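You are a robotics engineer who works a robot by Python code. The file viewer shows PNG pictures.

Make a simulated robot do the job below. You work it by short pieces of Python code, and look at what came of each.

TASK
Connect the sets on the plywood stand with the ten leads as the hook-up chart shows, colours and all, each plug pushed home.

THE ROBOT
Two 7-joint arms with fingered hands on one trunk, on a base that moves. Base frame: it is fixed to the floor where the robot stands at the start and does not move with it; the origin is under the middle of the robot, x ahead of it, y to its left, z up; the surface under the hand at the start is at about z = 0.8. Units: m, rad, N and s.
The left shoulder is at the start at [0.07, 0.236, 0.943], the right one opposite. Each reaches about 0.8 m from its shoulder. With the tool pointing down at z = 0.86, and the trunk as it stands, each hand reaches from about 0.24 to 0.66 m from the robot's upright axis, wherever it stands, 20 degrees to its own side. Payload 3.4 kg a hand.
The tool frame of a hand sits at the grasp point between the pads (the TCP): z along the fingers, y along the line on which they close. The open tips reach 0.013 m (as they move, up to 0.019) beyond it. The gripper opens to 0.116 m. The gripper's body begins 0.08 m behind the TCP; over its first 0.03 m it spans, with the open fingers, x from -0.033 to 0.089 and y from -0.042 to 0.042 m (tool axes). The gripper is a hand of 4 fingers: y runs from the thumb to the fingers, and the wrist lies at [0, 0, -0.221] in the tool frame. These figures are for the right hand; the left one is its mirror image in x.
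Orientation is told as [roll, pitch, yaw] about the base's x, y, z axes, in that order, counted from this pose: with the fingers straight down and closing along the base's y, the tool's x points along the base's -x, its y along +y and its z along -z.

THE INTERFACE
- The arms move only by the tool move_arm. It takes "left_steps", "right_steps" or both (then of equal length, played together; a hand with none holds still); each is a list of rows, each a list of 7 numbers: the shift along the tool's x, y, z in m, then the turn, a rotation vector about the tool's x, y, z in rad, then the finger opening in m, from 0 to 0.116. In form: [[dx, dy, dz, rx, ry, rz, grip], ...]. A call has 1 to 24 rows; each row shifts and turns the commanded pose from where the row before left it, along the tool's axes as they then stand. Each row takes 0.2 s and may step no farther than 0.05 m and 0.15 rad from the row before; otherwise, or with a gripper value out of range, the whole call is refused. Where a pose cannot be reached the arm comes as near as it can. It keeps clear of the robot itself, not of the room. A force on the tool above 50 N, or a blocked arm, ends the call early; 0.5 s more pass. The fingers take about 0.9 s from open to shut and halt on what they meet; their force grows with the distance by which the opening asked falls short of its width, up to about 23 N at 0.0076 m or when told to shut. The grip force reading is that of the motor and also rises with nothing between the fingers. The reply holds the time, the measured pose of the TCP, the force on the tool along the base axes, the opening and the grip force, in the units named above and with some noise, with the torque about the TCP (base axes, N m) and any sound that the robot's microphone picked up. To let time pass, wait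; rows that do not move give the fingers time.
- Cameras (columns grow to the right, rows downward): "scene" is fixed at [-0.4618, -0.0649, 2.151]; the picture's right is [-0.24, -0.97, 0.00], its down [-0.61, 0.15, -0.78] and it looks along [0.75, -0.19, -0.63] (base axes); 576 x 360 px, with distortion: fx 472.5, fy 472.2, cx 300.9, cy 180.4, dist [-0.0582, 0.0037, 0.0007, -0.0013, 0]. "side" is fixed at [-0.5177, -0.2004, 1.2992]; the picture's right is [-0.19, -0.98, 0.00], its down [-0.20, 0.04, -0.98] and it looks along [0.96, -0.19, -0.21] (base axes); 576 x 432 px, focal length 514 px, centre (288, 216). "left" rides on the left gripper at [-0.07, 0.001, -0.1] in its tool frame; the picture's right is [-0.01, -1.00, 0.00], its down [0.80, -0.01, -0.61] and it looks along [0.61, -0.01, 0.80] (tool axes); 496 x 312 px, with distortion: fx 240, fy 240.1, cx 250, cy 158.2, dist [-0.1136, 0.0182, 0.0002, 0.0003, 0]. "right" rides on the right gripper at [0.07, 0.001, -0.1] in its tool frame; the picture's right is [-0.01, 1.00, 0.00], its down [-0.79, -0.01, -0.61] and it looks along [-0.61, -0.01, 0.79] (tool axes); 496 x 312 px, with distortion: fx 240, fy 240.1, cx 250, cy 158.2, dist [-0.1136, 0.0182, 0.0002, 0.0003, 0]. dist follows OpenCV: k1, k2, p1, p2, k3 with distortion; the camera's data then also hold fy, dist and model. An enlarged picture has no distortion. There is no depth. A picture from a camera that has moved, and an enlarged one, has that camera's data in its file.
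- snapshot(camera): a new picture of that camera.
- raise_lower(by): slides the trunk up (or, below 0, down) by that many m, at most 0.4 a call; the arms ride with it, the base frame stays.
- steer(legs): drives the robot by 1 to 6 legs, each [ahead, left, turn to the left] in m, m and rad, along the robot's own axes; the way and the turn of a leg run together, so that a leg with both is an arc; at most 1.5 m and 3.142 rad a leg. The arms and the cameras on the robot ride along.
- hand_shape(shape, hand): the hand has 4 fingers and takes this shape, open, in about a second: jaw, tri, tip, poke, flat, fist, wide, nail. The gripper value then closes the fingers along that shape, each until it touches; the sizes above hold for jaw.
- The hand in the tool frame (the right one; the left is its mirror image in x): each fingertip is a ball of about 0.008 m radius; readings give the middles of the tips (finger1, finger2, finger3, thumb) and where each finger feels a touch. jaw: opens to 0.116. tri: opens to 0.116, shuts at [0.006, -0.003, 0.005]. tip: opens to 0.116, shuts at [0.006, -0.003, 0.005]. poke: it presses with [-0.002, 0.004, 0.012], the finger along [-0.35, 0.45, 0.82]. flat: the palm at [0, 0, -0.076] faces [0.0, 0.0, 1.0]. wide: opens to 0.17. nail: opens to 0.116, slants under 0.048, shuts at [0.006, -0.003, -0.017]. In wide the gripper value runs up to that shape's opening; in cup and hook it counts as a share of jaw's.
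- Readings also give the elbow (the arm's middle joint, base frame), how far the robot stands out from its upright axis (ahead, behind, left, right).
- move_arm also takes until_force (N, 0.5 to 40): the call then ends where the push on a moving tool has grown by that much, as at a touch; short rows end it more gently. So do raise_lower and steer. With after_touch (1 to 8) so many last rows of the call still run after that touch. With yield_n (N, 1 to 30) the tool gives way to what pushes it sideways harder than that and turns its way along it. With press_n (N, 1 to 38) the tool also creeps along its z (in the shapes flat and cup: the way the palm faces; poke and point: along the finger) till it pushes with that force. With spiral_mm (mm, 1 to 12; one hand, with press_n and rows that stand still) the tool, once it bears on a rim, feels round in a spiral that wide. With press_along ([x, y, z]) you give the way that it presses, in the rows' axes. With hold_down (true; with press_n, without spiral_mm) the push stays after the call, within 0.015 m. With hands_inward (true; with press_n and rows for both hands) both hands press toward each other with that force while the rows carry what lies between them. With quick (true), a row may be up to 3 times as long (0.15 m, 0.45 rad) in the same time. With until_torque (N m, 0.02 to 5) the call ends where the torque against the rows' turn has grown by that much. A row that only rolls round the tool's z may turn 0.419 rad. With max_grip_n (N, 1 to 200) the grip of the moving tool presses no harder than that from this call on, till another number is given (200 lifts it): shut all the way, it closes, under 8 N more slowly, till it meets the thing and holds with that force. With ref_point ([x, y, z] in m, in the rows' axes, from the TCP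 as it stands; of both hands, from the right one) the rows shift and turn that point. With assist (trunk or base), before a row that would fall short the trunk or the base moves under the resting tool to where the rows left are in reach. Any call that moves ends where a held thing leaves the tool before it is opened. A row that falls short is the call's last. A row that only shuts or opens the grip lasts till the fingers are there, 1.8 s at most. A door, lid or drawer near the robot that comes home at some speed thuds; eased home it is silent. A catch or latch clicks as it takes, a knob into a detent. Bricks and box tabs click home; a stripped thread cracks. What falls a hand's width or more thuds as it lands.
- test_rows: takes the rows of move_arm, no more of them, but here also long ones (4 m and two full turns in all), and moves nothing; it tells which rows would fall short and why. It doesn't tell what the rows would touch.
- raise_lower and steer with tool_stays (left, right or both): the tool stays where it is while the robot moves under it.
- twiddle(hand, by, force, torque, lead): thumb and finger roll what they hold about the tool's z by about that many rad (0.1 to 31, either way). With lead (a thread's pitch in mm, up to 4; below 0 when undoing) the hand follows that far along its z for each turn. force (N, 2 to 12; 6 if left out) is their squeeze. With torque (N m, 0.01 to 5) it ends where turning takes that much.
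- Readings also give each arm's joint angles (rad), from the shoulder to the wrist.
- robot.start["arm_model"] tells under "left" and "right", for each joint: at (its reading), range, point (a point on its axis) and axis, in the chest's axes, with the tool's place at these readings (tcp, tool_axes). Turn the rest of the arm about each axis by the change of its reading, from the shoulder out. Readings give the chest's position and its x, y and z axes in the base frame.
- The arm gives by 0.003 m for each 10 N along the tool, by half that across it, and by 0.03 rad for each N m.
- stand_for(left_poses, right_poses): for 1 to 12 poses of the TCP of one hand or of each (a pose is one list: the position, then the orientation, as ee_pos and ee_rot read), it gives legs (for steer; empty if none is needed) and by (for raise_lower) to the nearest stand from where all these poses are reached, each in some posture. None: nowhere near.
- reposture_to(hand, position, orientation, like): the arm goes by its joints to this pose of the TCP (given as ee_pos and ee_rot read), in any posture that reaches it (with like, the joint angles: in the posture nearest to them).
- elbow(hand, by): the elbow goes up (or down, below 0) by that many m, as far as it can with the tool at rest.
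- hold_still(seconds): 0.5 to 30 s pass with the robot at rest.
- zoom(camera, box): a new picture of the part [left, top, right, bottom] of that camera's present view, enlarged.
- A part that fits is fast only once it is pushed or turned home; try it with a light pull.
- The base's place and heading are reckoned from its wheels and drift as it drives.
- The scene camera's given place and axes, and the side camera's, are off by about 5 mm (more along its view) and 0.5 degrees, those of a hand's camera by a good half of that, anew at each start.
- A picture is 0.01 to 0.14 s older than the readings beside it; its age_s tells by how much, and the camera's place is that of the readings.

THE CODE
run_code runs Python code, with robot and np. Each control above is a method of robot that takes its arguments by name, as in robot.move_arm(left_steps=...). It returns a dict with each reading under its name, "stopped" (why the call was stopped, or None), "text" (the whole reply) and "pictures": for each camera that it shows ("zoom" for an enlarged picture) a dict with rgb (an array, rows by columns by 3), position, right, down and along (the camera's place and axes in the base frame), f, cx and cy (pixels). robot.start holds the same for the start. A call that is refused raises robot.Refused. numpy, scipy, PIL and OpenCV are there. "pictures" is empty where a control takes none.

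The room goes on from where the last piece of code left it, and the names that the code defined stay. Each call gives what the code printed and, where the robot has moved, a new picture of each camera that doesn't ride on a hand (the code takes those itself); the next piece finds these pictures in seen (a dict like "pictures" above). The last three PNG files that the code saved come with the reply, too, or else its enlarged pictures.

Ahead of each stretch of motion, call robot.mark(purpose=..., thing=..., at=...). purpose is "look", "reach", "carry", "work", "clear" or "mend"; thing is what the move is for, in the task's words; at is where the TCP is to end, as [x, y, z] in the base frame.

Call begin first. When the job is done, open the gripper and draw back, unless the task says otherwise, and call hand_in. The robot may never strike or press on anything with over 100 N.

Request:
begin()

```text
The code runs in /workdir/runs/start0.
t: 0.0
left_ee_pos: [0.5051, 0.1438, 1.0096]
left_ee_rot: [0.0, 0.003, -0.001]
left_wrist_force: [-0.6, -0.5, -1.3]
left_wrist_torque: [0.01, -0.01, 0.02]
left_finger_gap: 0.116
left_gripper_force: 0.1
left_shape: jaw
left_fingertips: [[-0.0189, 0.0656, 0.0054], [0.0192, 0.0657, 0.0046], [0.0193, -0.0664, 0.0057], [-0.0187, -0.0656, 0.005]]
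left_joint angles: [2.168, 0.382, -1.588, 1.058, -1.164, 2.011, -0.808]
left_elbow: [0.2903, 0.3117, 1.0945]
right_ee_pos: [0.4043, -0.3026, 0.9889]
right_ee_rot: [-0.001, 0.0, 0.001]
right_wrist_force: [0.5, -0.1, 0.5]
right_wrist_torque: [0.01, 0.01, -0.01]
right_finger_gap: 0.1158
right_gripper_force: 0.1
right_shape: jaw
right_fingertips: [[0.0189, 0.0659, 0.0052], [-0.0195, 0.0659, 0.0052], [-0.0196, -0.0661, 0.0049], [0.0192, -0.0661, 0.0045]]
right_joint angles: [2.471, 1.019, -1.855, 1.662, 2.091, -2.012, -0.88]
right_elbow: [0.1781, -0.4587, 1.0708]
trunk travel left (down, up): [-0.45, 0.49]
robot x, y, heading: [0.0007, 0.002, 0.001]
stands out: [0.601, 0.263, 0.376, 0.525]
chest position: [0.0023, -0.0004, 0.9431]
chest axes: [[1.0, 0.0, -0.0027], [0.0, 1.0, 0.0007], [0.0027, -0.0007, 1.0]]
at 0 s; pictures: scene, side
```

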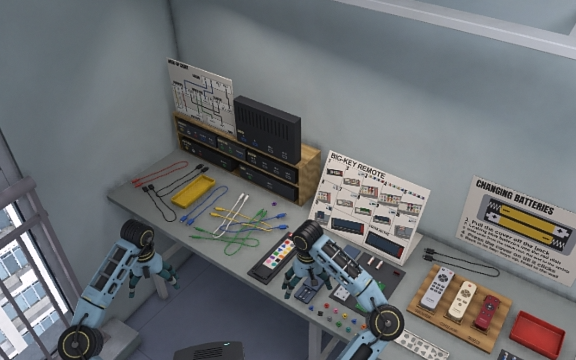

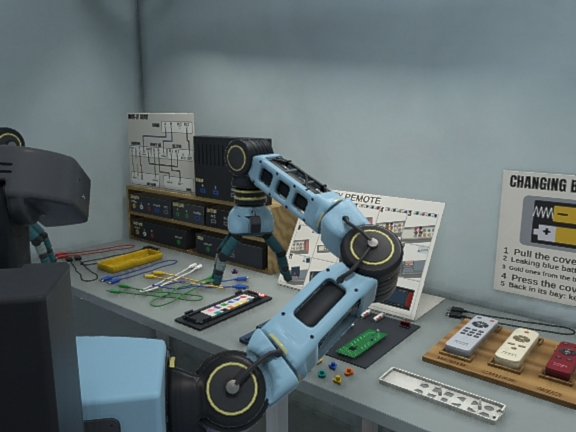

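```python
from PIL import Image
import json
def save(p,name,scale=1):
    im=Image.fromarray(np.asarray(p['rgb']).astype(np.uint8))
    if scale!=1: im=im.resize((int(im.width*scale),int(im.height*scale)),Image.LANCZOS)
    im.save(name)
print(robot.start.keys())
print(robot.start['arm_model'])
for k,p in robot.start['pictures'].items():
    print(k,{a:(b if a!='rgb' else b.shape) for a,b in p.items()})
z1=robot.zoom(camera='scene',box=[160,50,256,146])
print(z1['text'])
print({a:(b if a!='rgb' else b.shape) for a,b in z1['pictures']['zoom'].items()})
save(z1['pictures']['zoom'],'a.png')
z2=robot.zoom(camera='side',box=[120,108,204,196])
save(z2['pictures']['zoom'],'b.png')
z3=robot.zoom(camera='scene',box=[100,90,340,280])
save(z3['pictures']['zoom'],'c.png')
```

```text
dict_keys(['stopped', 'text', 't', 'left_ee_pos', 'left_ee_rot', 'left_wrist_force', 'left_wrist_torque', 'left_finger_gap', 'left_gripper_force', 'left_shape', 'left_fingertips', 'left_joint angles', 'left_elbow', 'right_ee_pos', 'right_ee_rot', 'right_wrist_force', 'right_wrist_torque', 'right_finger_gap', 'right_gripper_force', 'right_shape', 'right_fingertips', 'right_joint angles', 'right_elbow', 'trunk travel left (down, up)', 'robot x, y, heading', 'stands out', 'chest position', 'chest axes', 'pictures', 'arm_model'])
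{'left': {'at': [2.16787, 0.38293, -1.58808, 1.05767, -1.16501, 2.01027, -0.80879], 'range': [[-1.15192, 2.96706], [-0.40143, 2.56563], [-2.56563, 2.56563], [0.03491, 2.51327], [-2.86234, 2.86234], [-2.00713, 2.00713], [-3.00197, 3.00197]], 'point': [[0.0675, 0.1699, 0.0002], [0.0675, 0.2368, 0.0001], [0.1303, 0.2674, 0.043], [0.286, 0.3125, 0.1489], [0.3641, 0.2742, 0.2008], [0.4989, 0.1454, 0.2893], [0.4991, 0.1454, 0.2343]], 'axis': [[0.0, -1.0, 0.0007], [-0.5644, 0.0006, 0.8255], [-0.7657, -0.374, -0.5233], [0.559, 0.0154, -0.829], [-0.653, 0.6243, -0.4288], [0.6901, 0.7237, 0.0026], [-0.0044, 0.0006, 1.0]], 'slides': [False, False, False, False, False, False, False], 'tcp': [0.4998, 0.1453, 0.0679], 'tool_axes': [[-1.0, -0.0003, -0.0044], [-0.0003, 1.0, -0.0006], [0.0044, -0.0006, -1.0]]}, 'right': {'at': [2.47104, 1.01962, -1.85494, 1.6612, 2.0909, -2.01184, -0.87947], 'range': [[-1.15192, 2.96706], [-0.40143, 2.56563], [-2.56563, 2.56563], [0.03491, 2.51327], [-2.86234, 2.86234], [-2.00713, 2.00713], [-3.00197, 3.00197]], 'point': [[0.0675, -0.1685, 0.0004], [0.0675, -0.2354, 0.0004], [0.0941, -0.3053, 0.0342], [0.177, -0.4539, 0.1265], [0.2556, -0.4208, 0.1811], [0.3988, -0.3015, 0.2697], [0.3991, -0.3016, 0.2147]], 'axis': [[0.0, -1.0, 0.0007], [0.7852, -0.0004, -0.6193], [0.3243, -0.8516, 0.4118], [-0.6059, 0.1473, 0.7818], [0.6942, 0.5779, 0.4291], [0.6383, -0.7698, 0.004], [0.0044, -0.0016, -1.0]], 'slides': [False, False, False, False, False, False, False], 'tcp': [0.3998, -0.3019, 0.0483], 'tool_axes': [[-1.0, -0.0009, -0.0044], [-0.0009, 1.0, -0.0016], [0.0044, -0.0016, -1.0]]}}
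scene {'position': array([-0.4618, -0.0649,  2.151 ]), 'right': array([-0.239, -0.971,  0.   ]), 'down': array([-0.6118,  0.1506, -0.7765]), 'along': array([ 0.754 , -0.1856, -0.6301]), 'f': 472.5, 'cx': 300.9, 'cy': 180.4, 'fy': 472.2, 'dist': array([-0.0582,  0.0037,  0.0007, -0.0013,  0.    ]), 'model': 'radial', 'age_s': 0.081, 'rgb': (360, 576, 3)}
right {'position': array([ 0.3351, -0.3043,  1.0897]), 'right': array([ 9.5e-03,  1.0e+00, -3.0e-04]), 'down': array([ 0.7956, -0.0075,  0.6057]), 'along': array([ 0.6057, -0.0059, -0.7957]), 'f': 240.0, 'cx': 250.0, 'cy': 158.2, 'fy': 240.1, 'dist': array([-0.1136,  0.0182,  0.0002,  0.0003,  0.    ]), 'model': 'radial', 'age_s': 0.043, 'rgb': (312, 496, 3)}
left {'position': array([0.5725, 0.1464, 1.1089]), 'right': array([ 1.02e-02, -1.00e+00, -8.00e-04]), 'down': array([-0.7947, -0.0087,  0.607 ]), 'along': array([-0.607 , -0.0055, -0.7947]), 'f': 240.0, 'cx': 250.0, 'cy': 158.2, 'fy': 240.1, 'dist': array([-0.1136,  0.0182,  0.0002,  0.0003,  0.    ]), 'model': 'radial', 'age_s': 0.05, 'rgb': (312, 496, 3)}
side {'position': array([-0.5177, -0.2004,  1.2992]), 'right': array([-0.1898, -0.9818,  0.    ]), 'down': array([-0.2017,  0.039 , -0.9787]), 'along': array([ 0.9609, -0.1858, -0.2055]), 'f': 513.5, 'cx': 288.0, 'cy': 216.0, 'age_s': 0.125, 'rgb': (432, 576, 3)}
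3.68 times; it has an f, cx and cy of its own
{'position': array([-0.4618, -0.0649,  2.151 ]), 'right': array([-0.239, -0.971,  0.   ]), 'down': array([-0.6118,  0.1506, -0.7765]), 'along': array([ 0.754 , -0.1856, -0.6301]), 'f': 1739.7, 'cx': 632.2, 'cy': 485.1, 'age_s': 0.081, 'rgb': (358, 576, 3)}
at 0 s; pictures: a.png, b.png, c.png
```

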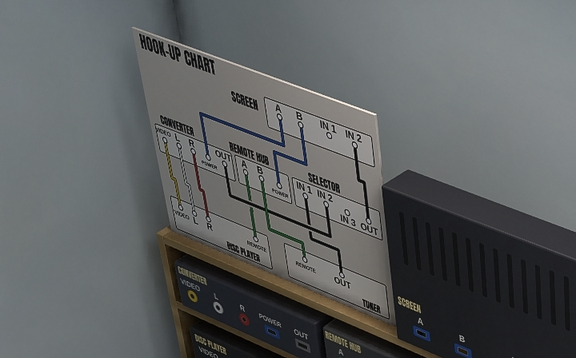

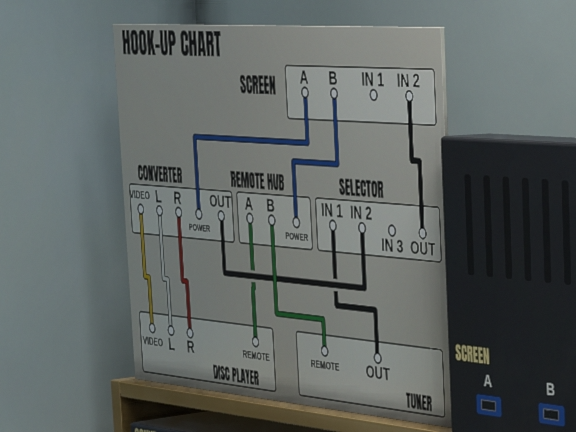

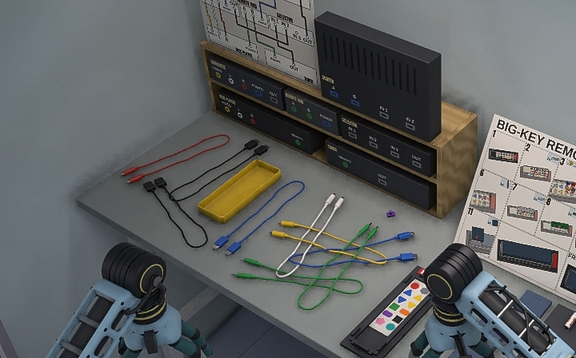

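```python
def zm(cam,box,name=None,scale=1):
    z=robot.zoom(camera=cam,box=box)
    p=z['pictures']['zoom']
    if name: save(p,name,scale)
    return p
S1=zm('scene',[120,150,216,210],'a.png',1.8)
S2=zm('scene',[170,180,296,260],'b.png',1.8)
S3=zm('scene',[410,230,510,293],'c.png',1.8)
```

```text
at 0 s; pictures: a.png, b.png, c.png
```

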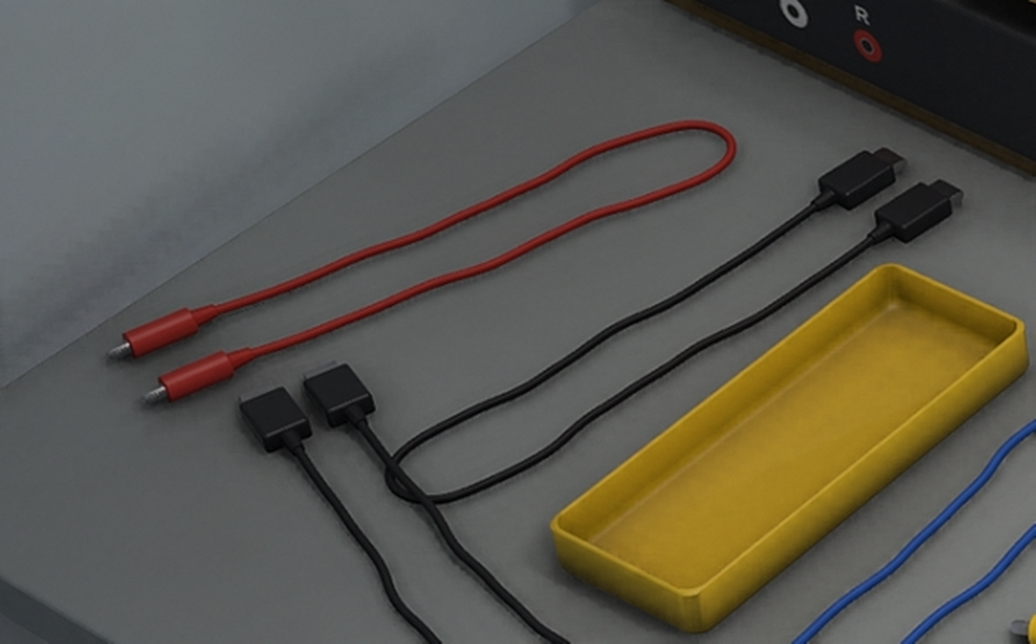

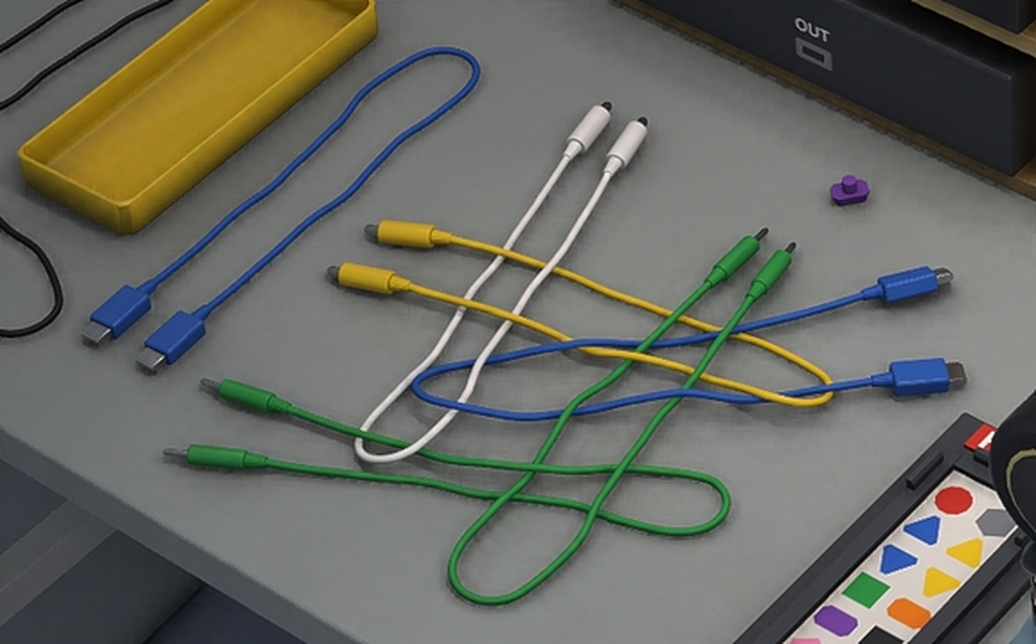

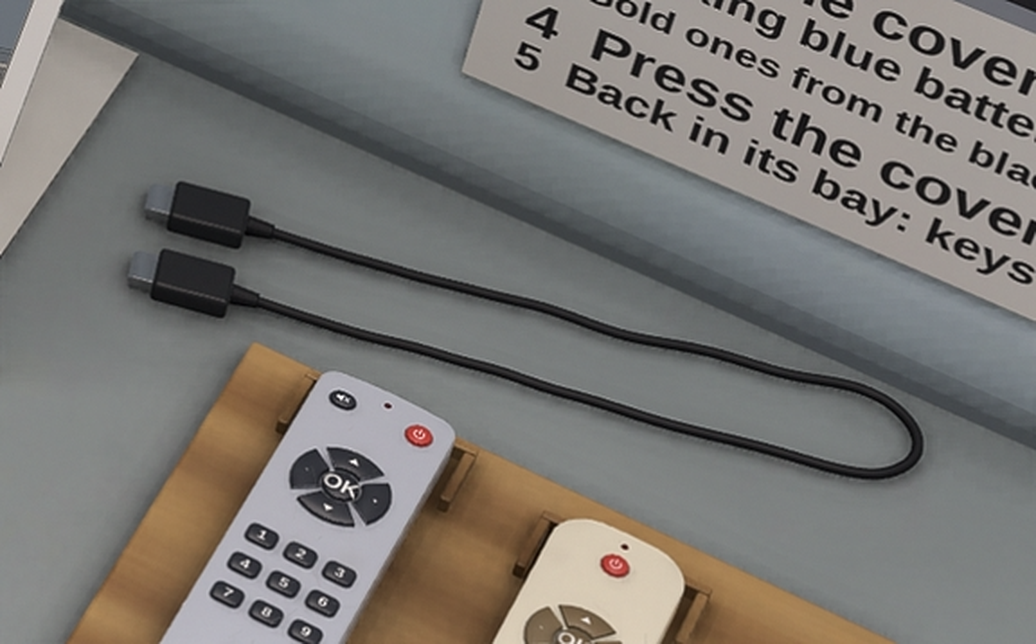

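```python
S4=zm('scene',[168,110,264,170],'a.png',1.8)
S5=zm('scene',[222,130,318,210],'b.png',1.8)
D1=zm('side',[120,180,216,252],'c.png',1.8)
```

```text
at 0 s; pictures: a.png, b.png, c.png
```

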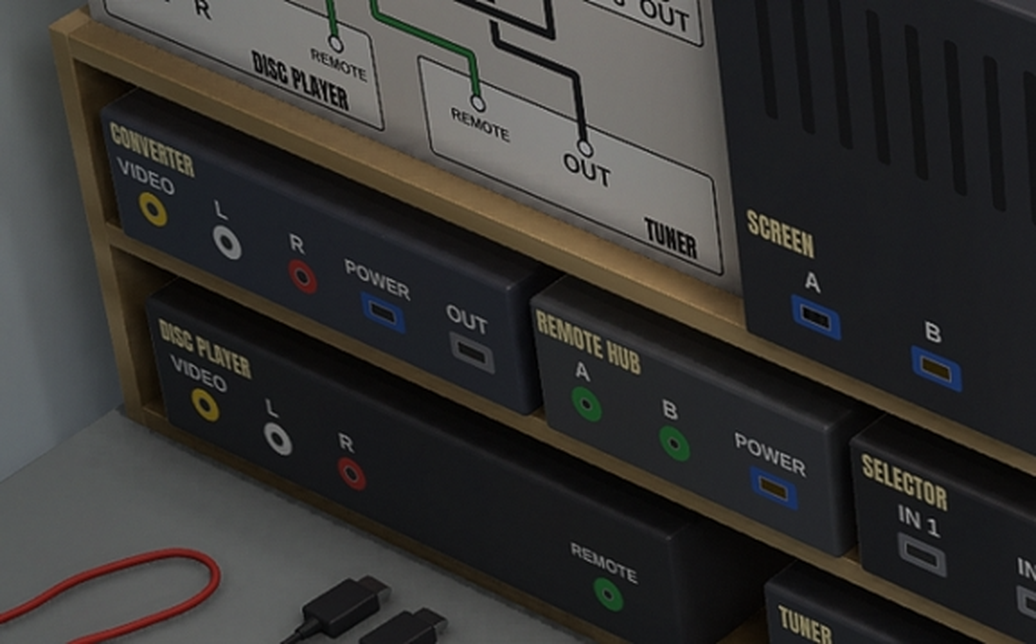

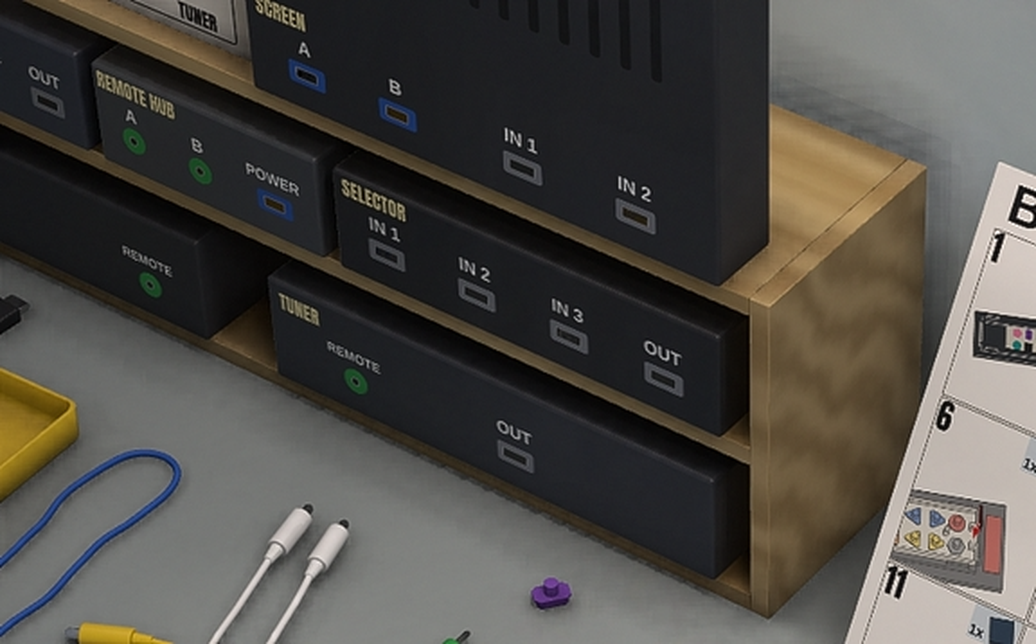

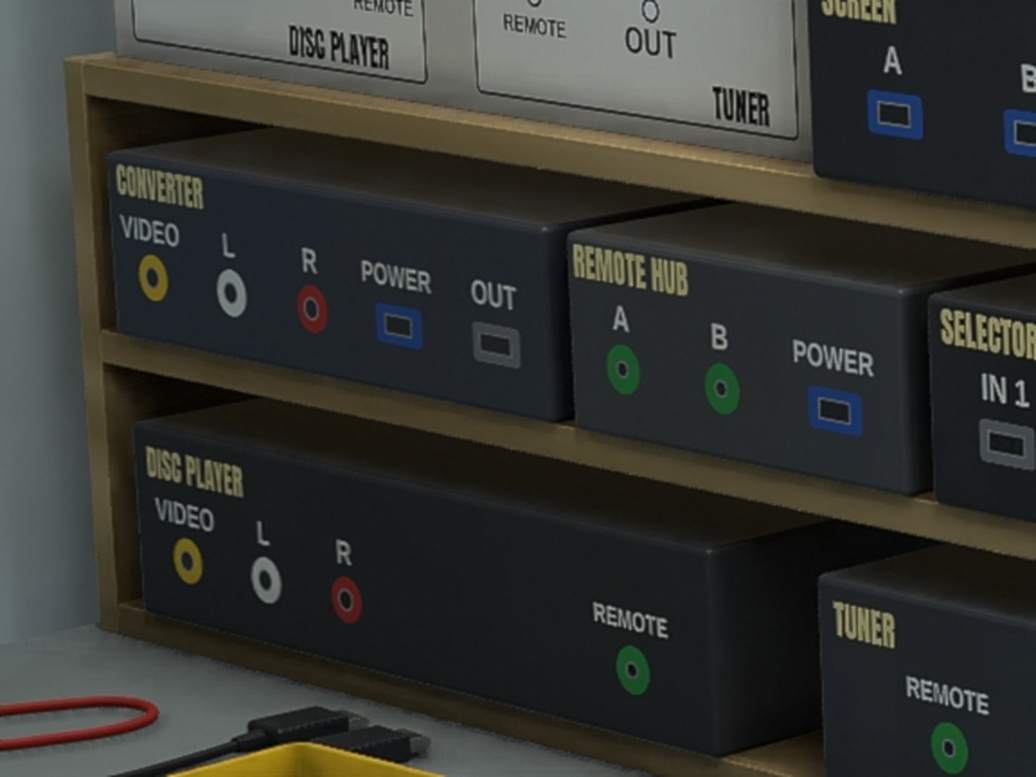

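```python
import cv2
def ray(p,u,v,scale=1):
    u=(u+0.5)/scale-0.5 if scale!=1 else u
    v=(v+0.5)/scale-0.5 if scale!=1 else v
    if 'dist' in p and p.get('dist') is not None:
        K=np.array([[p['f'],0,p['cx']],[0,p.get('fy',p['f']),p['cy']],[0,0,1]])
        x,y=cv2.undistortPoints(np.array([[[u,v]]],float),K,np.array(p['dist'],float))[0,0]
    else:
        x=(u-p['cx'])/p['f']; y=(v-p['cy'])/p['f']
    d=np.array(p['along'])+x*np.array(p['right'])+y*np.array(p['down'])
    return np.array(p['position'],float),d/np.linalg.norm(d)
def tri(rays):
    A=np.zeros((3,3));b=np.zeros(3)
    for o,d in rays:
        M=np.eye(3)-np.outer(d,d);A+=M;b+=M@o
    X=np.linalg.solve(A,b)
    return X,[float(np.linalg.norm(np.cross(X-o,d))) for o,d in rays]
def onz(p,u,v,z,scale=1):
    o,d=ray(p,u,v,scale); return o+d*(z-o[2])/d[2]
def proj(p,X,scale=1):
    r=np.array(X)-np.array(p['position'])
    c=np.array([r@p['right'],r@p['down'],r@p['along']])
    x,y=c[0]/c[2],c[1]/c[2]
    if 'dist' in p and p.get('dist') is not None:
        k1,k2,p1,p2,k3=p['dist'];r2=x*x+y*y;f=1+k1*r2+k2*r2*r2
        x,y=x*f+2*p1*x*y+p2*(r2+2*x*x),y*f+p1*(r2+2*y*y)+2*p2*x*y
    u,v=p['cx']+p['f']*x,p['cy']+p.get('fy',p['f'])*y
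    return np.array([(u+.5)*scale-.5,(v+.5)*scale-.5])
np.set_printoptions(precision=4,suppress=True,linewidth=160)
sc4={'cV':(153,209),'cL':(227,242),'cR':(302,276),'cP':(383,313),'cO':(472,353),'hA':(586,403),'hB':(674,443),'hP':(773,488),'s1':(921,554),'dV':(205,405),'dL':(277,439),'dR':(351,473),'dM':(608,594),'SA':(816,317),'SB':(936,369)}
sd1={'cV':(153,277),'cL':(231,293),'cR':(312,309),'cP':(399,326),'cO':(495,345),'hA':(623,369),'hB':(722,388),'hP':(834,411),'s1':(1006,444),'dV':(187,561),'dL':(265,580),'dR':(346,599),'dM':(632,670),'SA':(894,114)}
for k in sd1:
    X,e=tri([ray(S4,*sc4[k],1.8),ray(D1,*sd1[k],1.8)]);print(k,X,np.round(e,4))
D2=zm('side',[190,180,286,252],'a.png',1.8)
D3=zm('side',[40,230,160,320],'b.png',1.8)
D4=zm('side',[130,240,260,338],'c.png',1.8)
```

```text
cV [1.5145 0.0232 0.9284] [0.0097 0.0097]
cL [ 1.4801 -0.0069  0.9281] [0.0094 0.0094]
cR [ 1.445  -0.037   0.9279] [0.0094 0.0094]
cP [ 1.407  -0.0688  0.9281] [0.0092 0.0092]
cO [ 1.3669 -0.1028  0.9282] [0.0088 0.0088]
hA [ 1.3179 -0.1459  0.9282] [0.0087 0.0087]
hB [ 1.2795 -0.1781  0.9284] [0.0086 0.0086]
hP [ 1.2381 -0.2135  0.9281] [0.0083 0.0083]
s1 [ 1.1781 -0.2651  0.9282] [0.008 0.008]
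dV [1.5091 0.0167 0.8247] [0.0094 0.0094]
dL [ 1.474  -0.0134  0.8247] [0.0093 0.0093]
dR [ 1.439  -0.0438  0.8249] [0.0091 0.0091]
dM [ 1.3212 -0.1447  0.8247] [0.0084 0.0084]
SA [ 1.2106 -0.2349  1.0275] [0.0082 0.0082]
at 0 s; pictures: a.png, b.png, c.png
```

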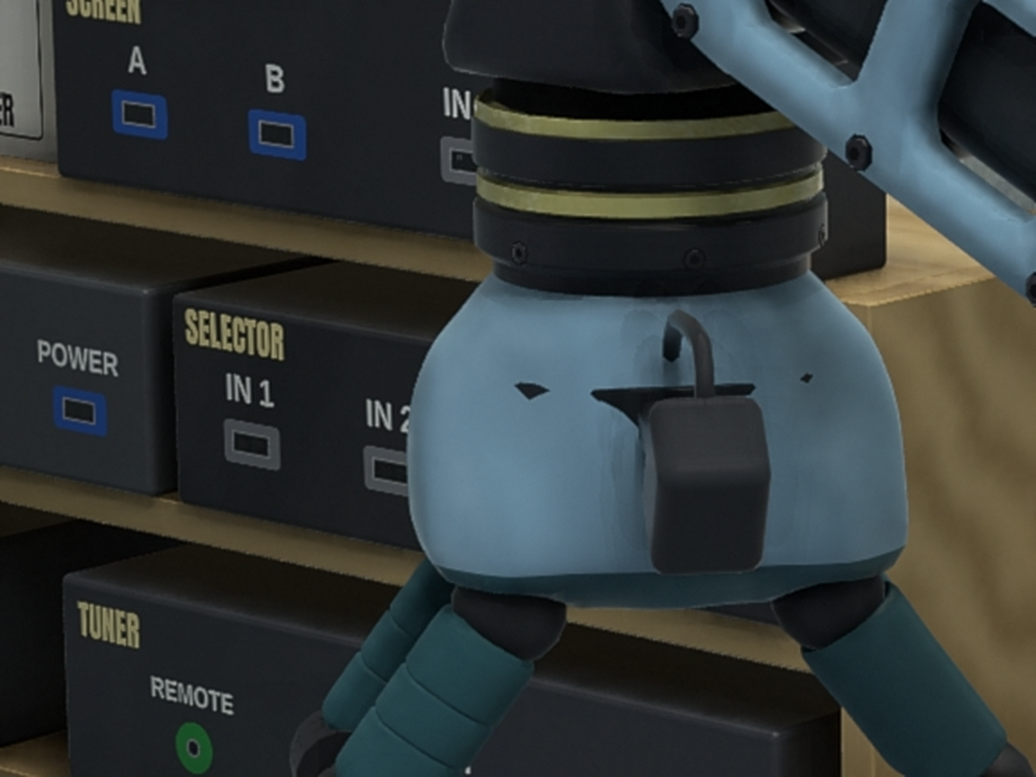

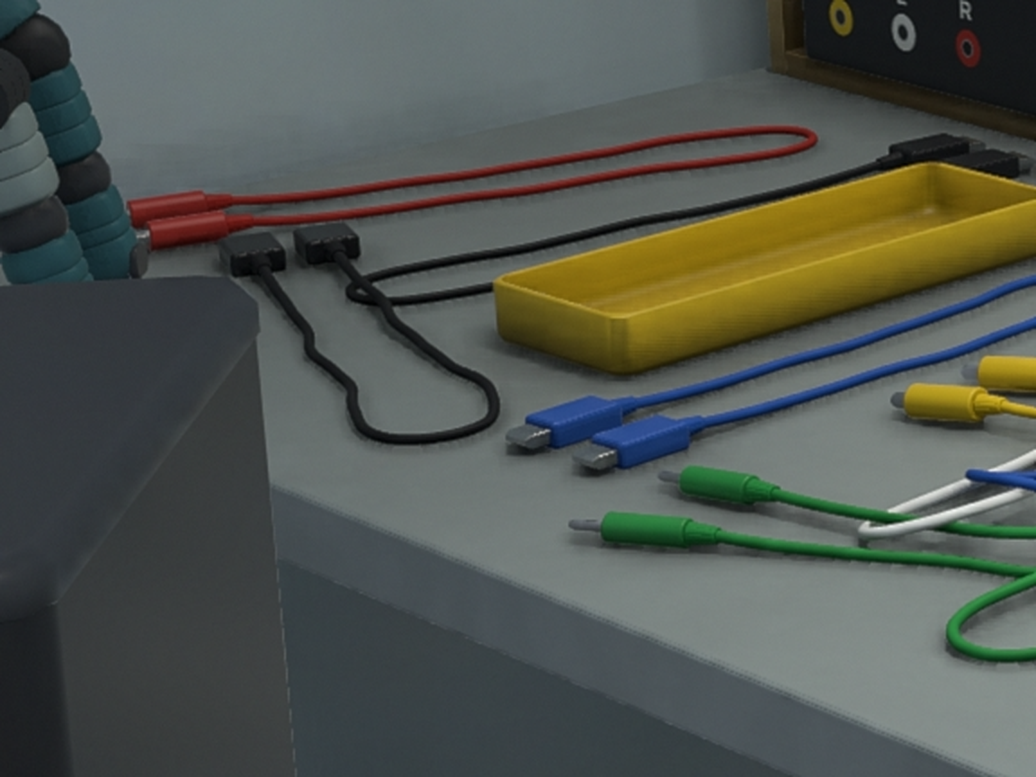

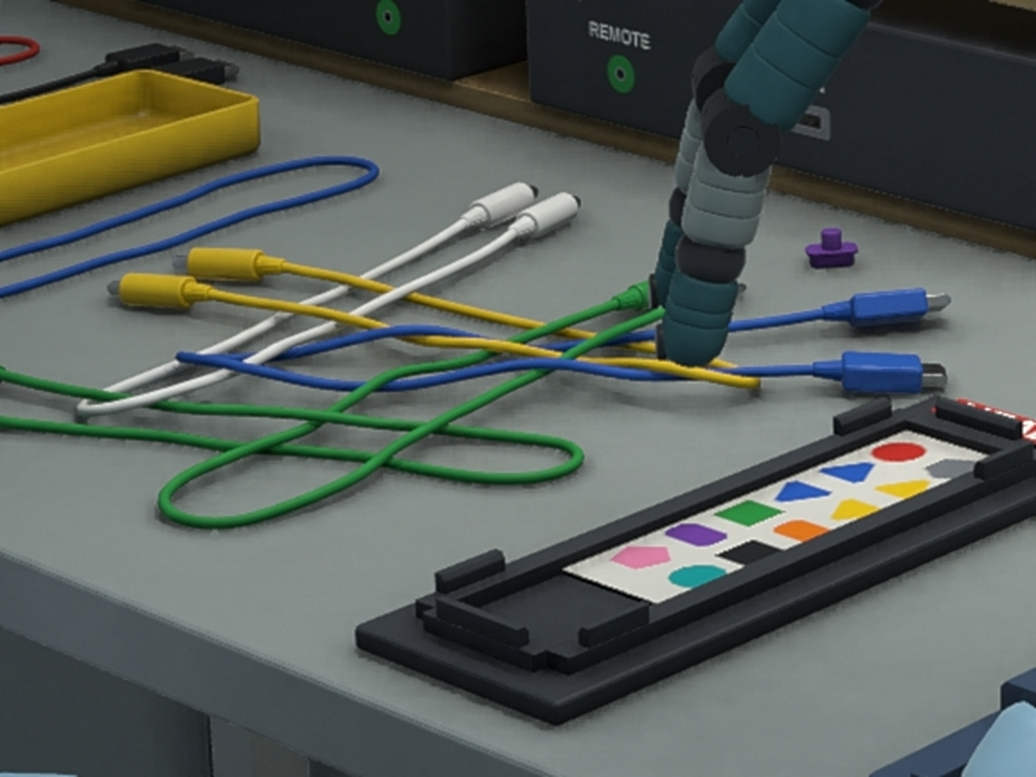

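```python
th0=np.radians(-49.4)
nn=np.array([np.cos(th0),np.sin(th0),0]);ll=np.array([-np.sin(th0),np.cos(th0),0])
def T(X): return np.array([X@nn,X@ll,X[2]])
for k in sd1:
    X,e=tri([ray(S4,*sc4[k],1.8),ray(D1,*sd1[k],1.8)]);print(k,T(X))
# table things
pairs={'red1':((S1,163,333),(D3,167,207)),'red2':((S1,197,375),(D3,187,229)),'blk1':((S1,275,415),(D3,253,252)),'blk2':((S1,339,392),(D3,327,242)),
'blu1':((S2,122,310),(D3,574,420)),'blu2':((S2,175,337),(D3,643,441)),'grn1':((S2,247,396),(D3,716,485)),'grn2':((S2,217,457),(D3,646,529)),
'yel1':((S2,406,235),(D4,226,264)),'yel2':((S2,365,277),(D4,153,291)),'wh1':((S2,589,127),(D4,503,203)),'wh2':((S2,628,144),(D4,549,214)),'blu3':((S2,908,285),(D4,888,307)),'blu4':((S2,919,377),(D4,881,372))}
for k,(a,b) in pairs.items():
    X,e=tri([ray(*a,1.8),ray(*b,1.8)]);print(k,T(X),np.round(e,4))
sc=robot.start['pictures']['scene']
save(sc,'a.png',2)
F=zm('scene',[0,100,300,360],'b.png',1.8)
save(robot.start['pictures']['side'],'c.png',2)
```

```text
cV [0.968  1.1651 0.9284]
cL [0.9684 1.1193 0.9281]
cR [0.9685 1.073  0.9279]
cP [0.9679 1.0236 0.9281]
cO [0.9676 0.9709 0.9282]
hA [0.9684 0.9056 0.9282]
hB [0.9679 0.8556 0.9284]
hP [0.9678 0.8012 0.9281]
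s1 [0.968  0.722  0.9282]
dV [0.9694 1.1567 0.8247]
dL [0.9694 1.1104 0.8247]
dR [0.9697 1.0641 0.8249]
dM [0.9697 0.909  0.8247]
SA [0.9661 0.7663 1.0275]
red1 [0.6696 1.1903 0.7971] [0.008 0.008]
red2 [0.6603 1.1573 0.796 ] [0.008 0.008]
blk1 [0.663  1.1115 0.7944] [0.0078 0.0078]
blk2 [0.6885 1.1013 0.7945] [0.0077 0.0077]
blu1 [0.6258 0.8268 0.7955] [0.0061 0.0061]
blu2 [0.6286 0.7903 0.7948] [0.0067 0.0067]
grn1 [0.6178 0.7294 0.7957] [0.0055 0.0055]
grn2 [0.5791 0.7112 0.7955] [0.0056 0.0056]
yel1 [0.7533 0.7457 0.7961] [0.007 0.007]
yel2 [0.7167 0.7416 0.7956] [0.0062 0.0062]
wh1 [0.8765 0.7251 0.7948] [0.0075 0.0075]
wh2 [0.8778 0.6983 0.7951] [0.0074 0.0074]
blu3 [0.8755 0.5054 0.797 ] [0.0069 0.0069]
blu4 [0.8262 0.4615 0.7948] [0.0064 0.0064]
at 0 s; pictures: a.png, b.png, c.png
```

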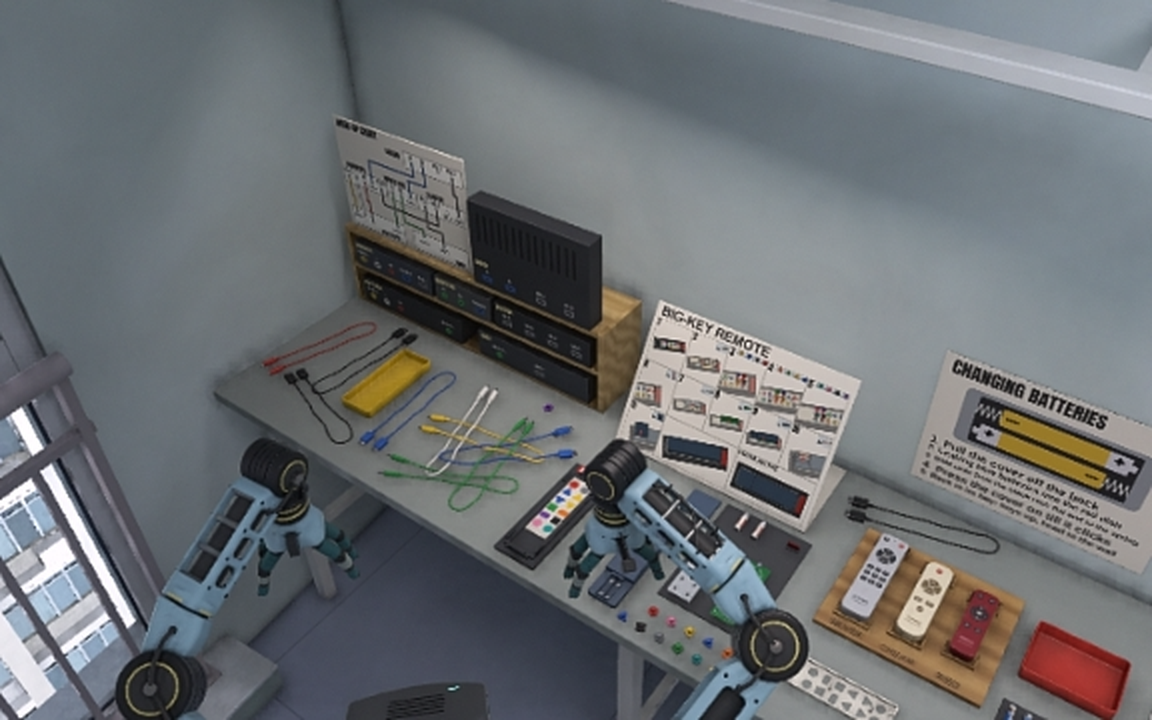

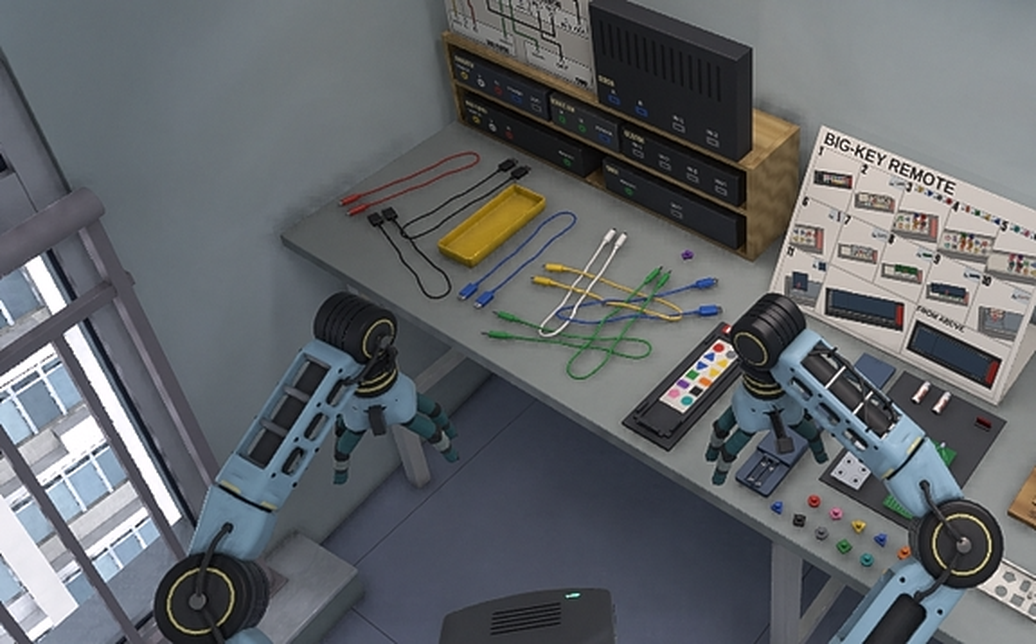

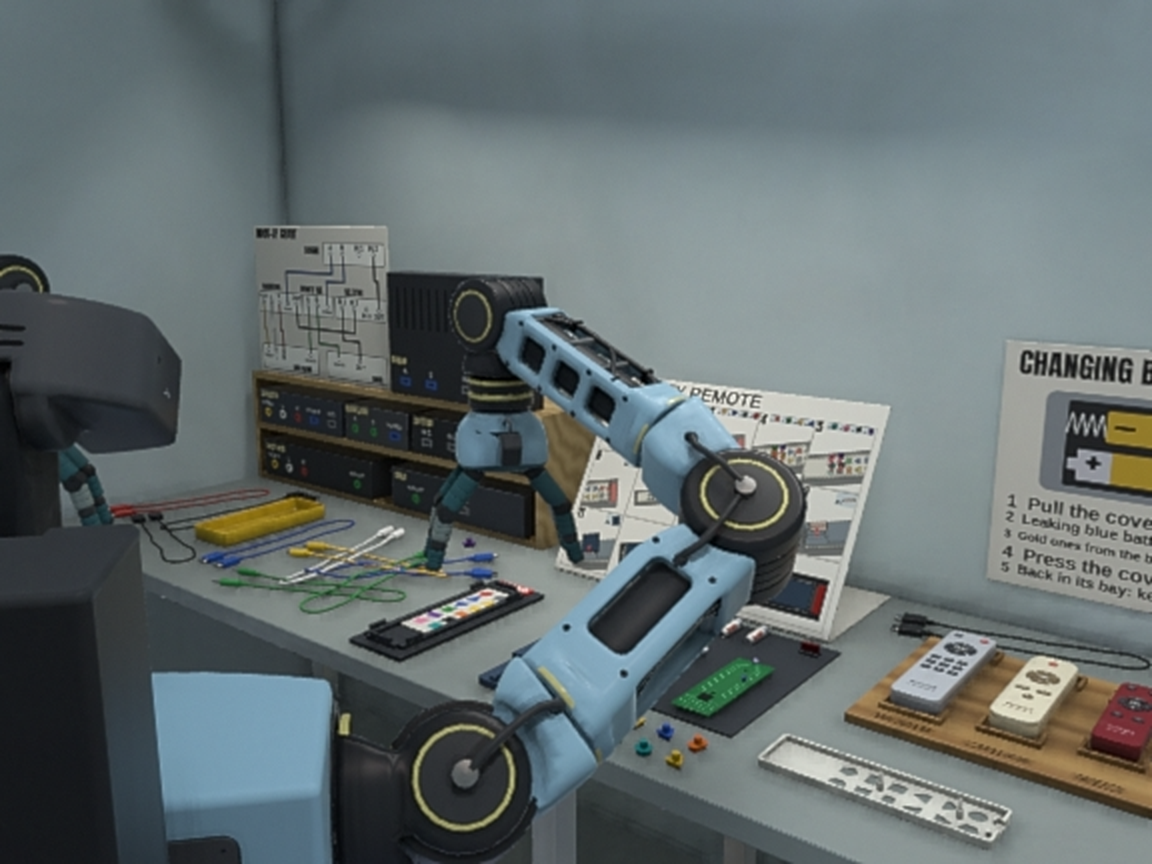

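```python
zt=0.788
for nm,(u,v) in {'tab corner':(282,237),'tab edge':(622,425),'tab edge2':(860,585),'tab left back':(452,122),'stand R':(752,262),'tray a':(440,262),'tray b':(470,268),'purple':(686,256)}.items():
    print(nm,T(onz(F,u,v,zt,1.8)))
for nm,(u,v) in {'leg':(418,486),'wall floor':(330,535),'wall floor2':(490,378),'step corner':(366,598),'step2':(312,640)}.items():
    print(nm,T(onz(F,u,v,0,1.8)))
for nm,(u,v) in {'b5':(209,214),'b6':(193,282),'b5 tip':(147,202),'b6 tip':(130,270),'loop':(920,440),'board':(255,345),'wall':(600,255)}.items():
    print(nm,T(onz(S3,u,v,zt+0.007,1.8)))
r=robot.start
print(T(np.array(r['left_ee_pos'])),T(np.array(r['right_ee_pos'])),T(np.array(r['left_elbow'])),T(np.array(r['right_elbow'])))
save(r['pictures']['left'],'a.png',2);save(r['pictures']['right'],'b.png',2)
zm('scene',[380,150,576,360],'c.png',1.8)
```

```text
tab corner [0.5263 1.2197 0.788 ]
tab edge [0.554  0.4286 0.788 ]
tab edge2 [ 0.5313 -0.0098  0.788 ]
tab left back [0.9591 1.2394 0.788 ]
stand R [0.9702 0.4824 0.788 ]
tray a [0.6473 0.9339 0.788 ]
tray b [0.6673 0.8788 0.788 ]
purple [0.9145 0.5878 0.788 ]
leg [0.6125 1.1666 0.    ]
wall floor [0.4111 1.2239 0.    ]
wall floor2 [0.9414 1.2717 0.    ]
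step corner [0.3558 1.0372 0.    ]
step2 [0.2297 1.0511 0.    ]
b5 [ 1.0458 -0.0798  0.795 ]
b6 [ 1.01   -0.0889  0.795 ]
b5 tip [ 1.0377 -0.0579  0.795 ]
b6 tip [ 1.0017 -0.067   0.795 ]
loop [ 1.0934 -0.3367  0.795 ]
board [ 0.9944 -0.1205  0.795 ]
wall [ 1.1128 -0.2095  0.795 ]
[0.2195 0.4771 1.0096] [0.4929 0.11   0.9889] [-0.0477  0.4233  1.0945] [ 0.4642 -0.1633  1.0708]
at 0 s; pictures: a.png, b.png, c.png
```

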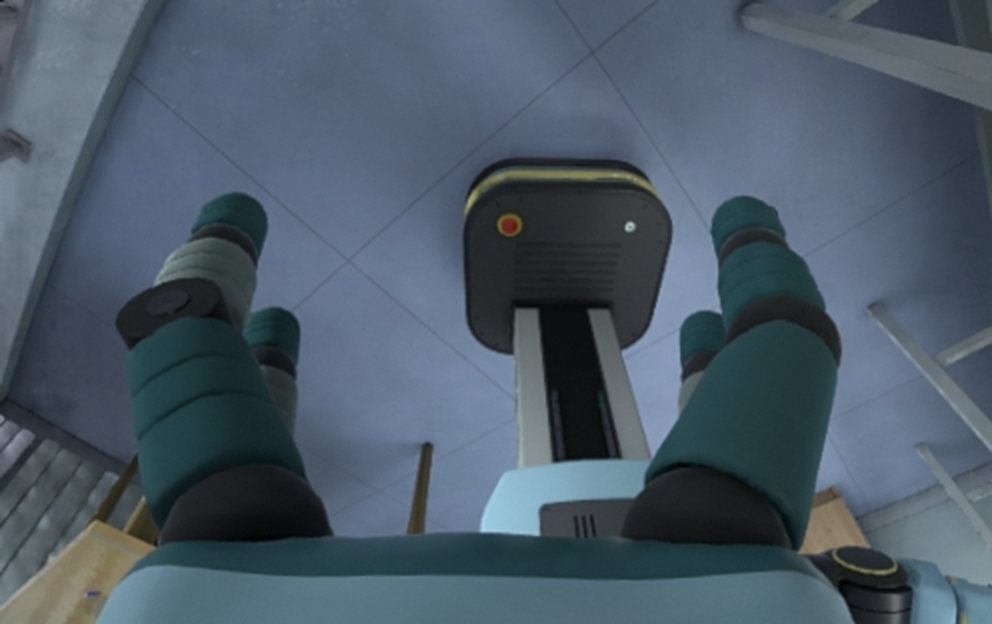

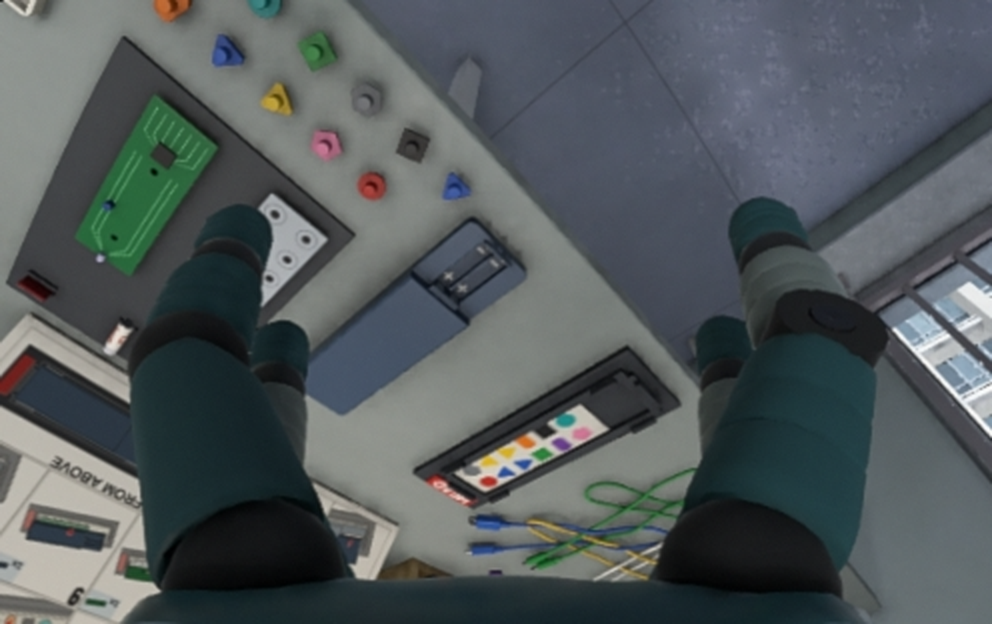

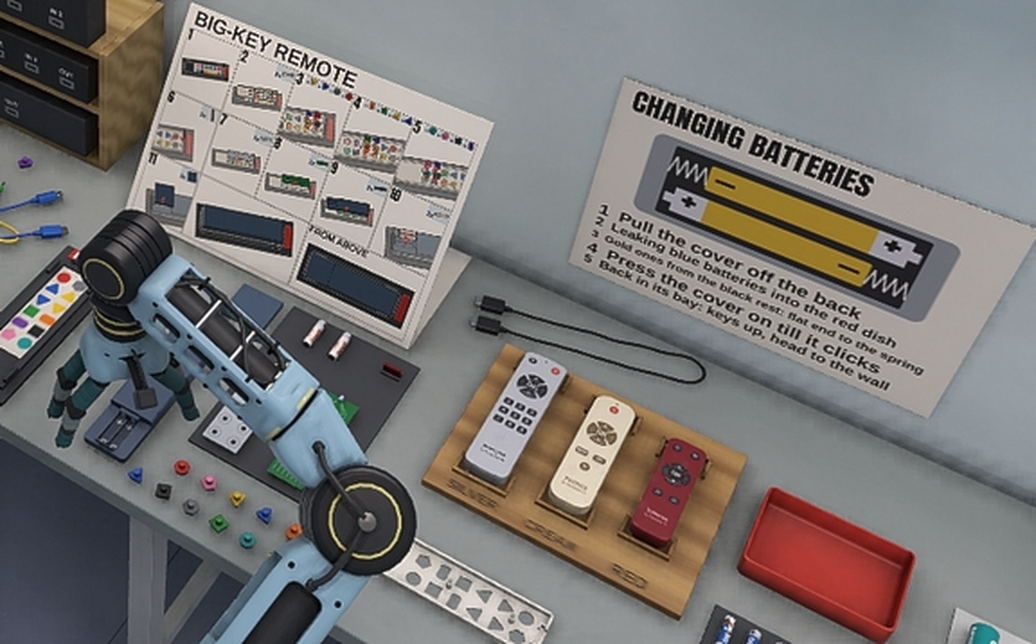

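```python
for i in range(4):
    s=robot.snapshot(camera='right')
    print(list(s.keys()) if i==0 else '',s['text'][:300])
    p=s['pictures']['right'];print(p['position'],p['along'],p['right'])
P1=zm('scene',[200,195,296,255],'a.png',2)
P2=zm('side',[150,250,246,322],'b.png',2)
P3=zm('scene',[250,200,298,230],'c.png',2)
print(P1['f'],P2['f'],P3['f'])
```

```text
['stopped', 'text', 'taken', 'pictures'] taken
[ 0.3351 -0.3043  1.0897] [ 0.6057 -0.0059 -0.7957] [ 0.0095  1.     -0.0003]
 taken
[ 0.3351 -0.3043  1.0897] [ 0.6057 -0.0059 -0.7957] [ 0.0095  1.     -0.0003]
 taken
[ 0.3351 -0.3043  1.0897] [ 0.6057 -0.0059 -0.7957] [ 0.0095  1.     -0.0003]
 taken
[ 0.3351 -0.3043  1.0897] [ 0.6057 -0.0059 -0.7957] [ 0.0095  1.     -0.0003]
2808.6 3081.2 5641.5
at 0 s; pictures: a.png, b.png, c.png
```

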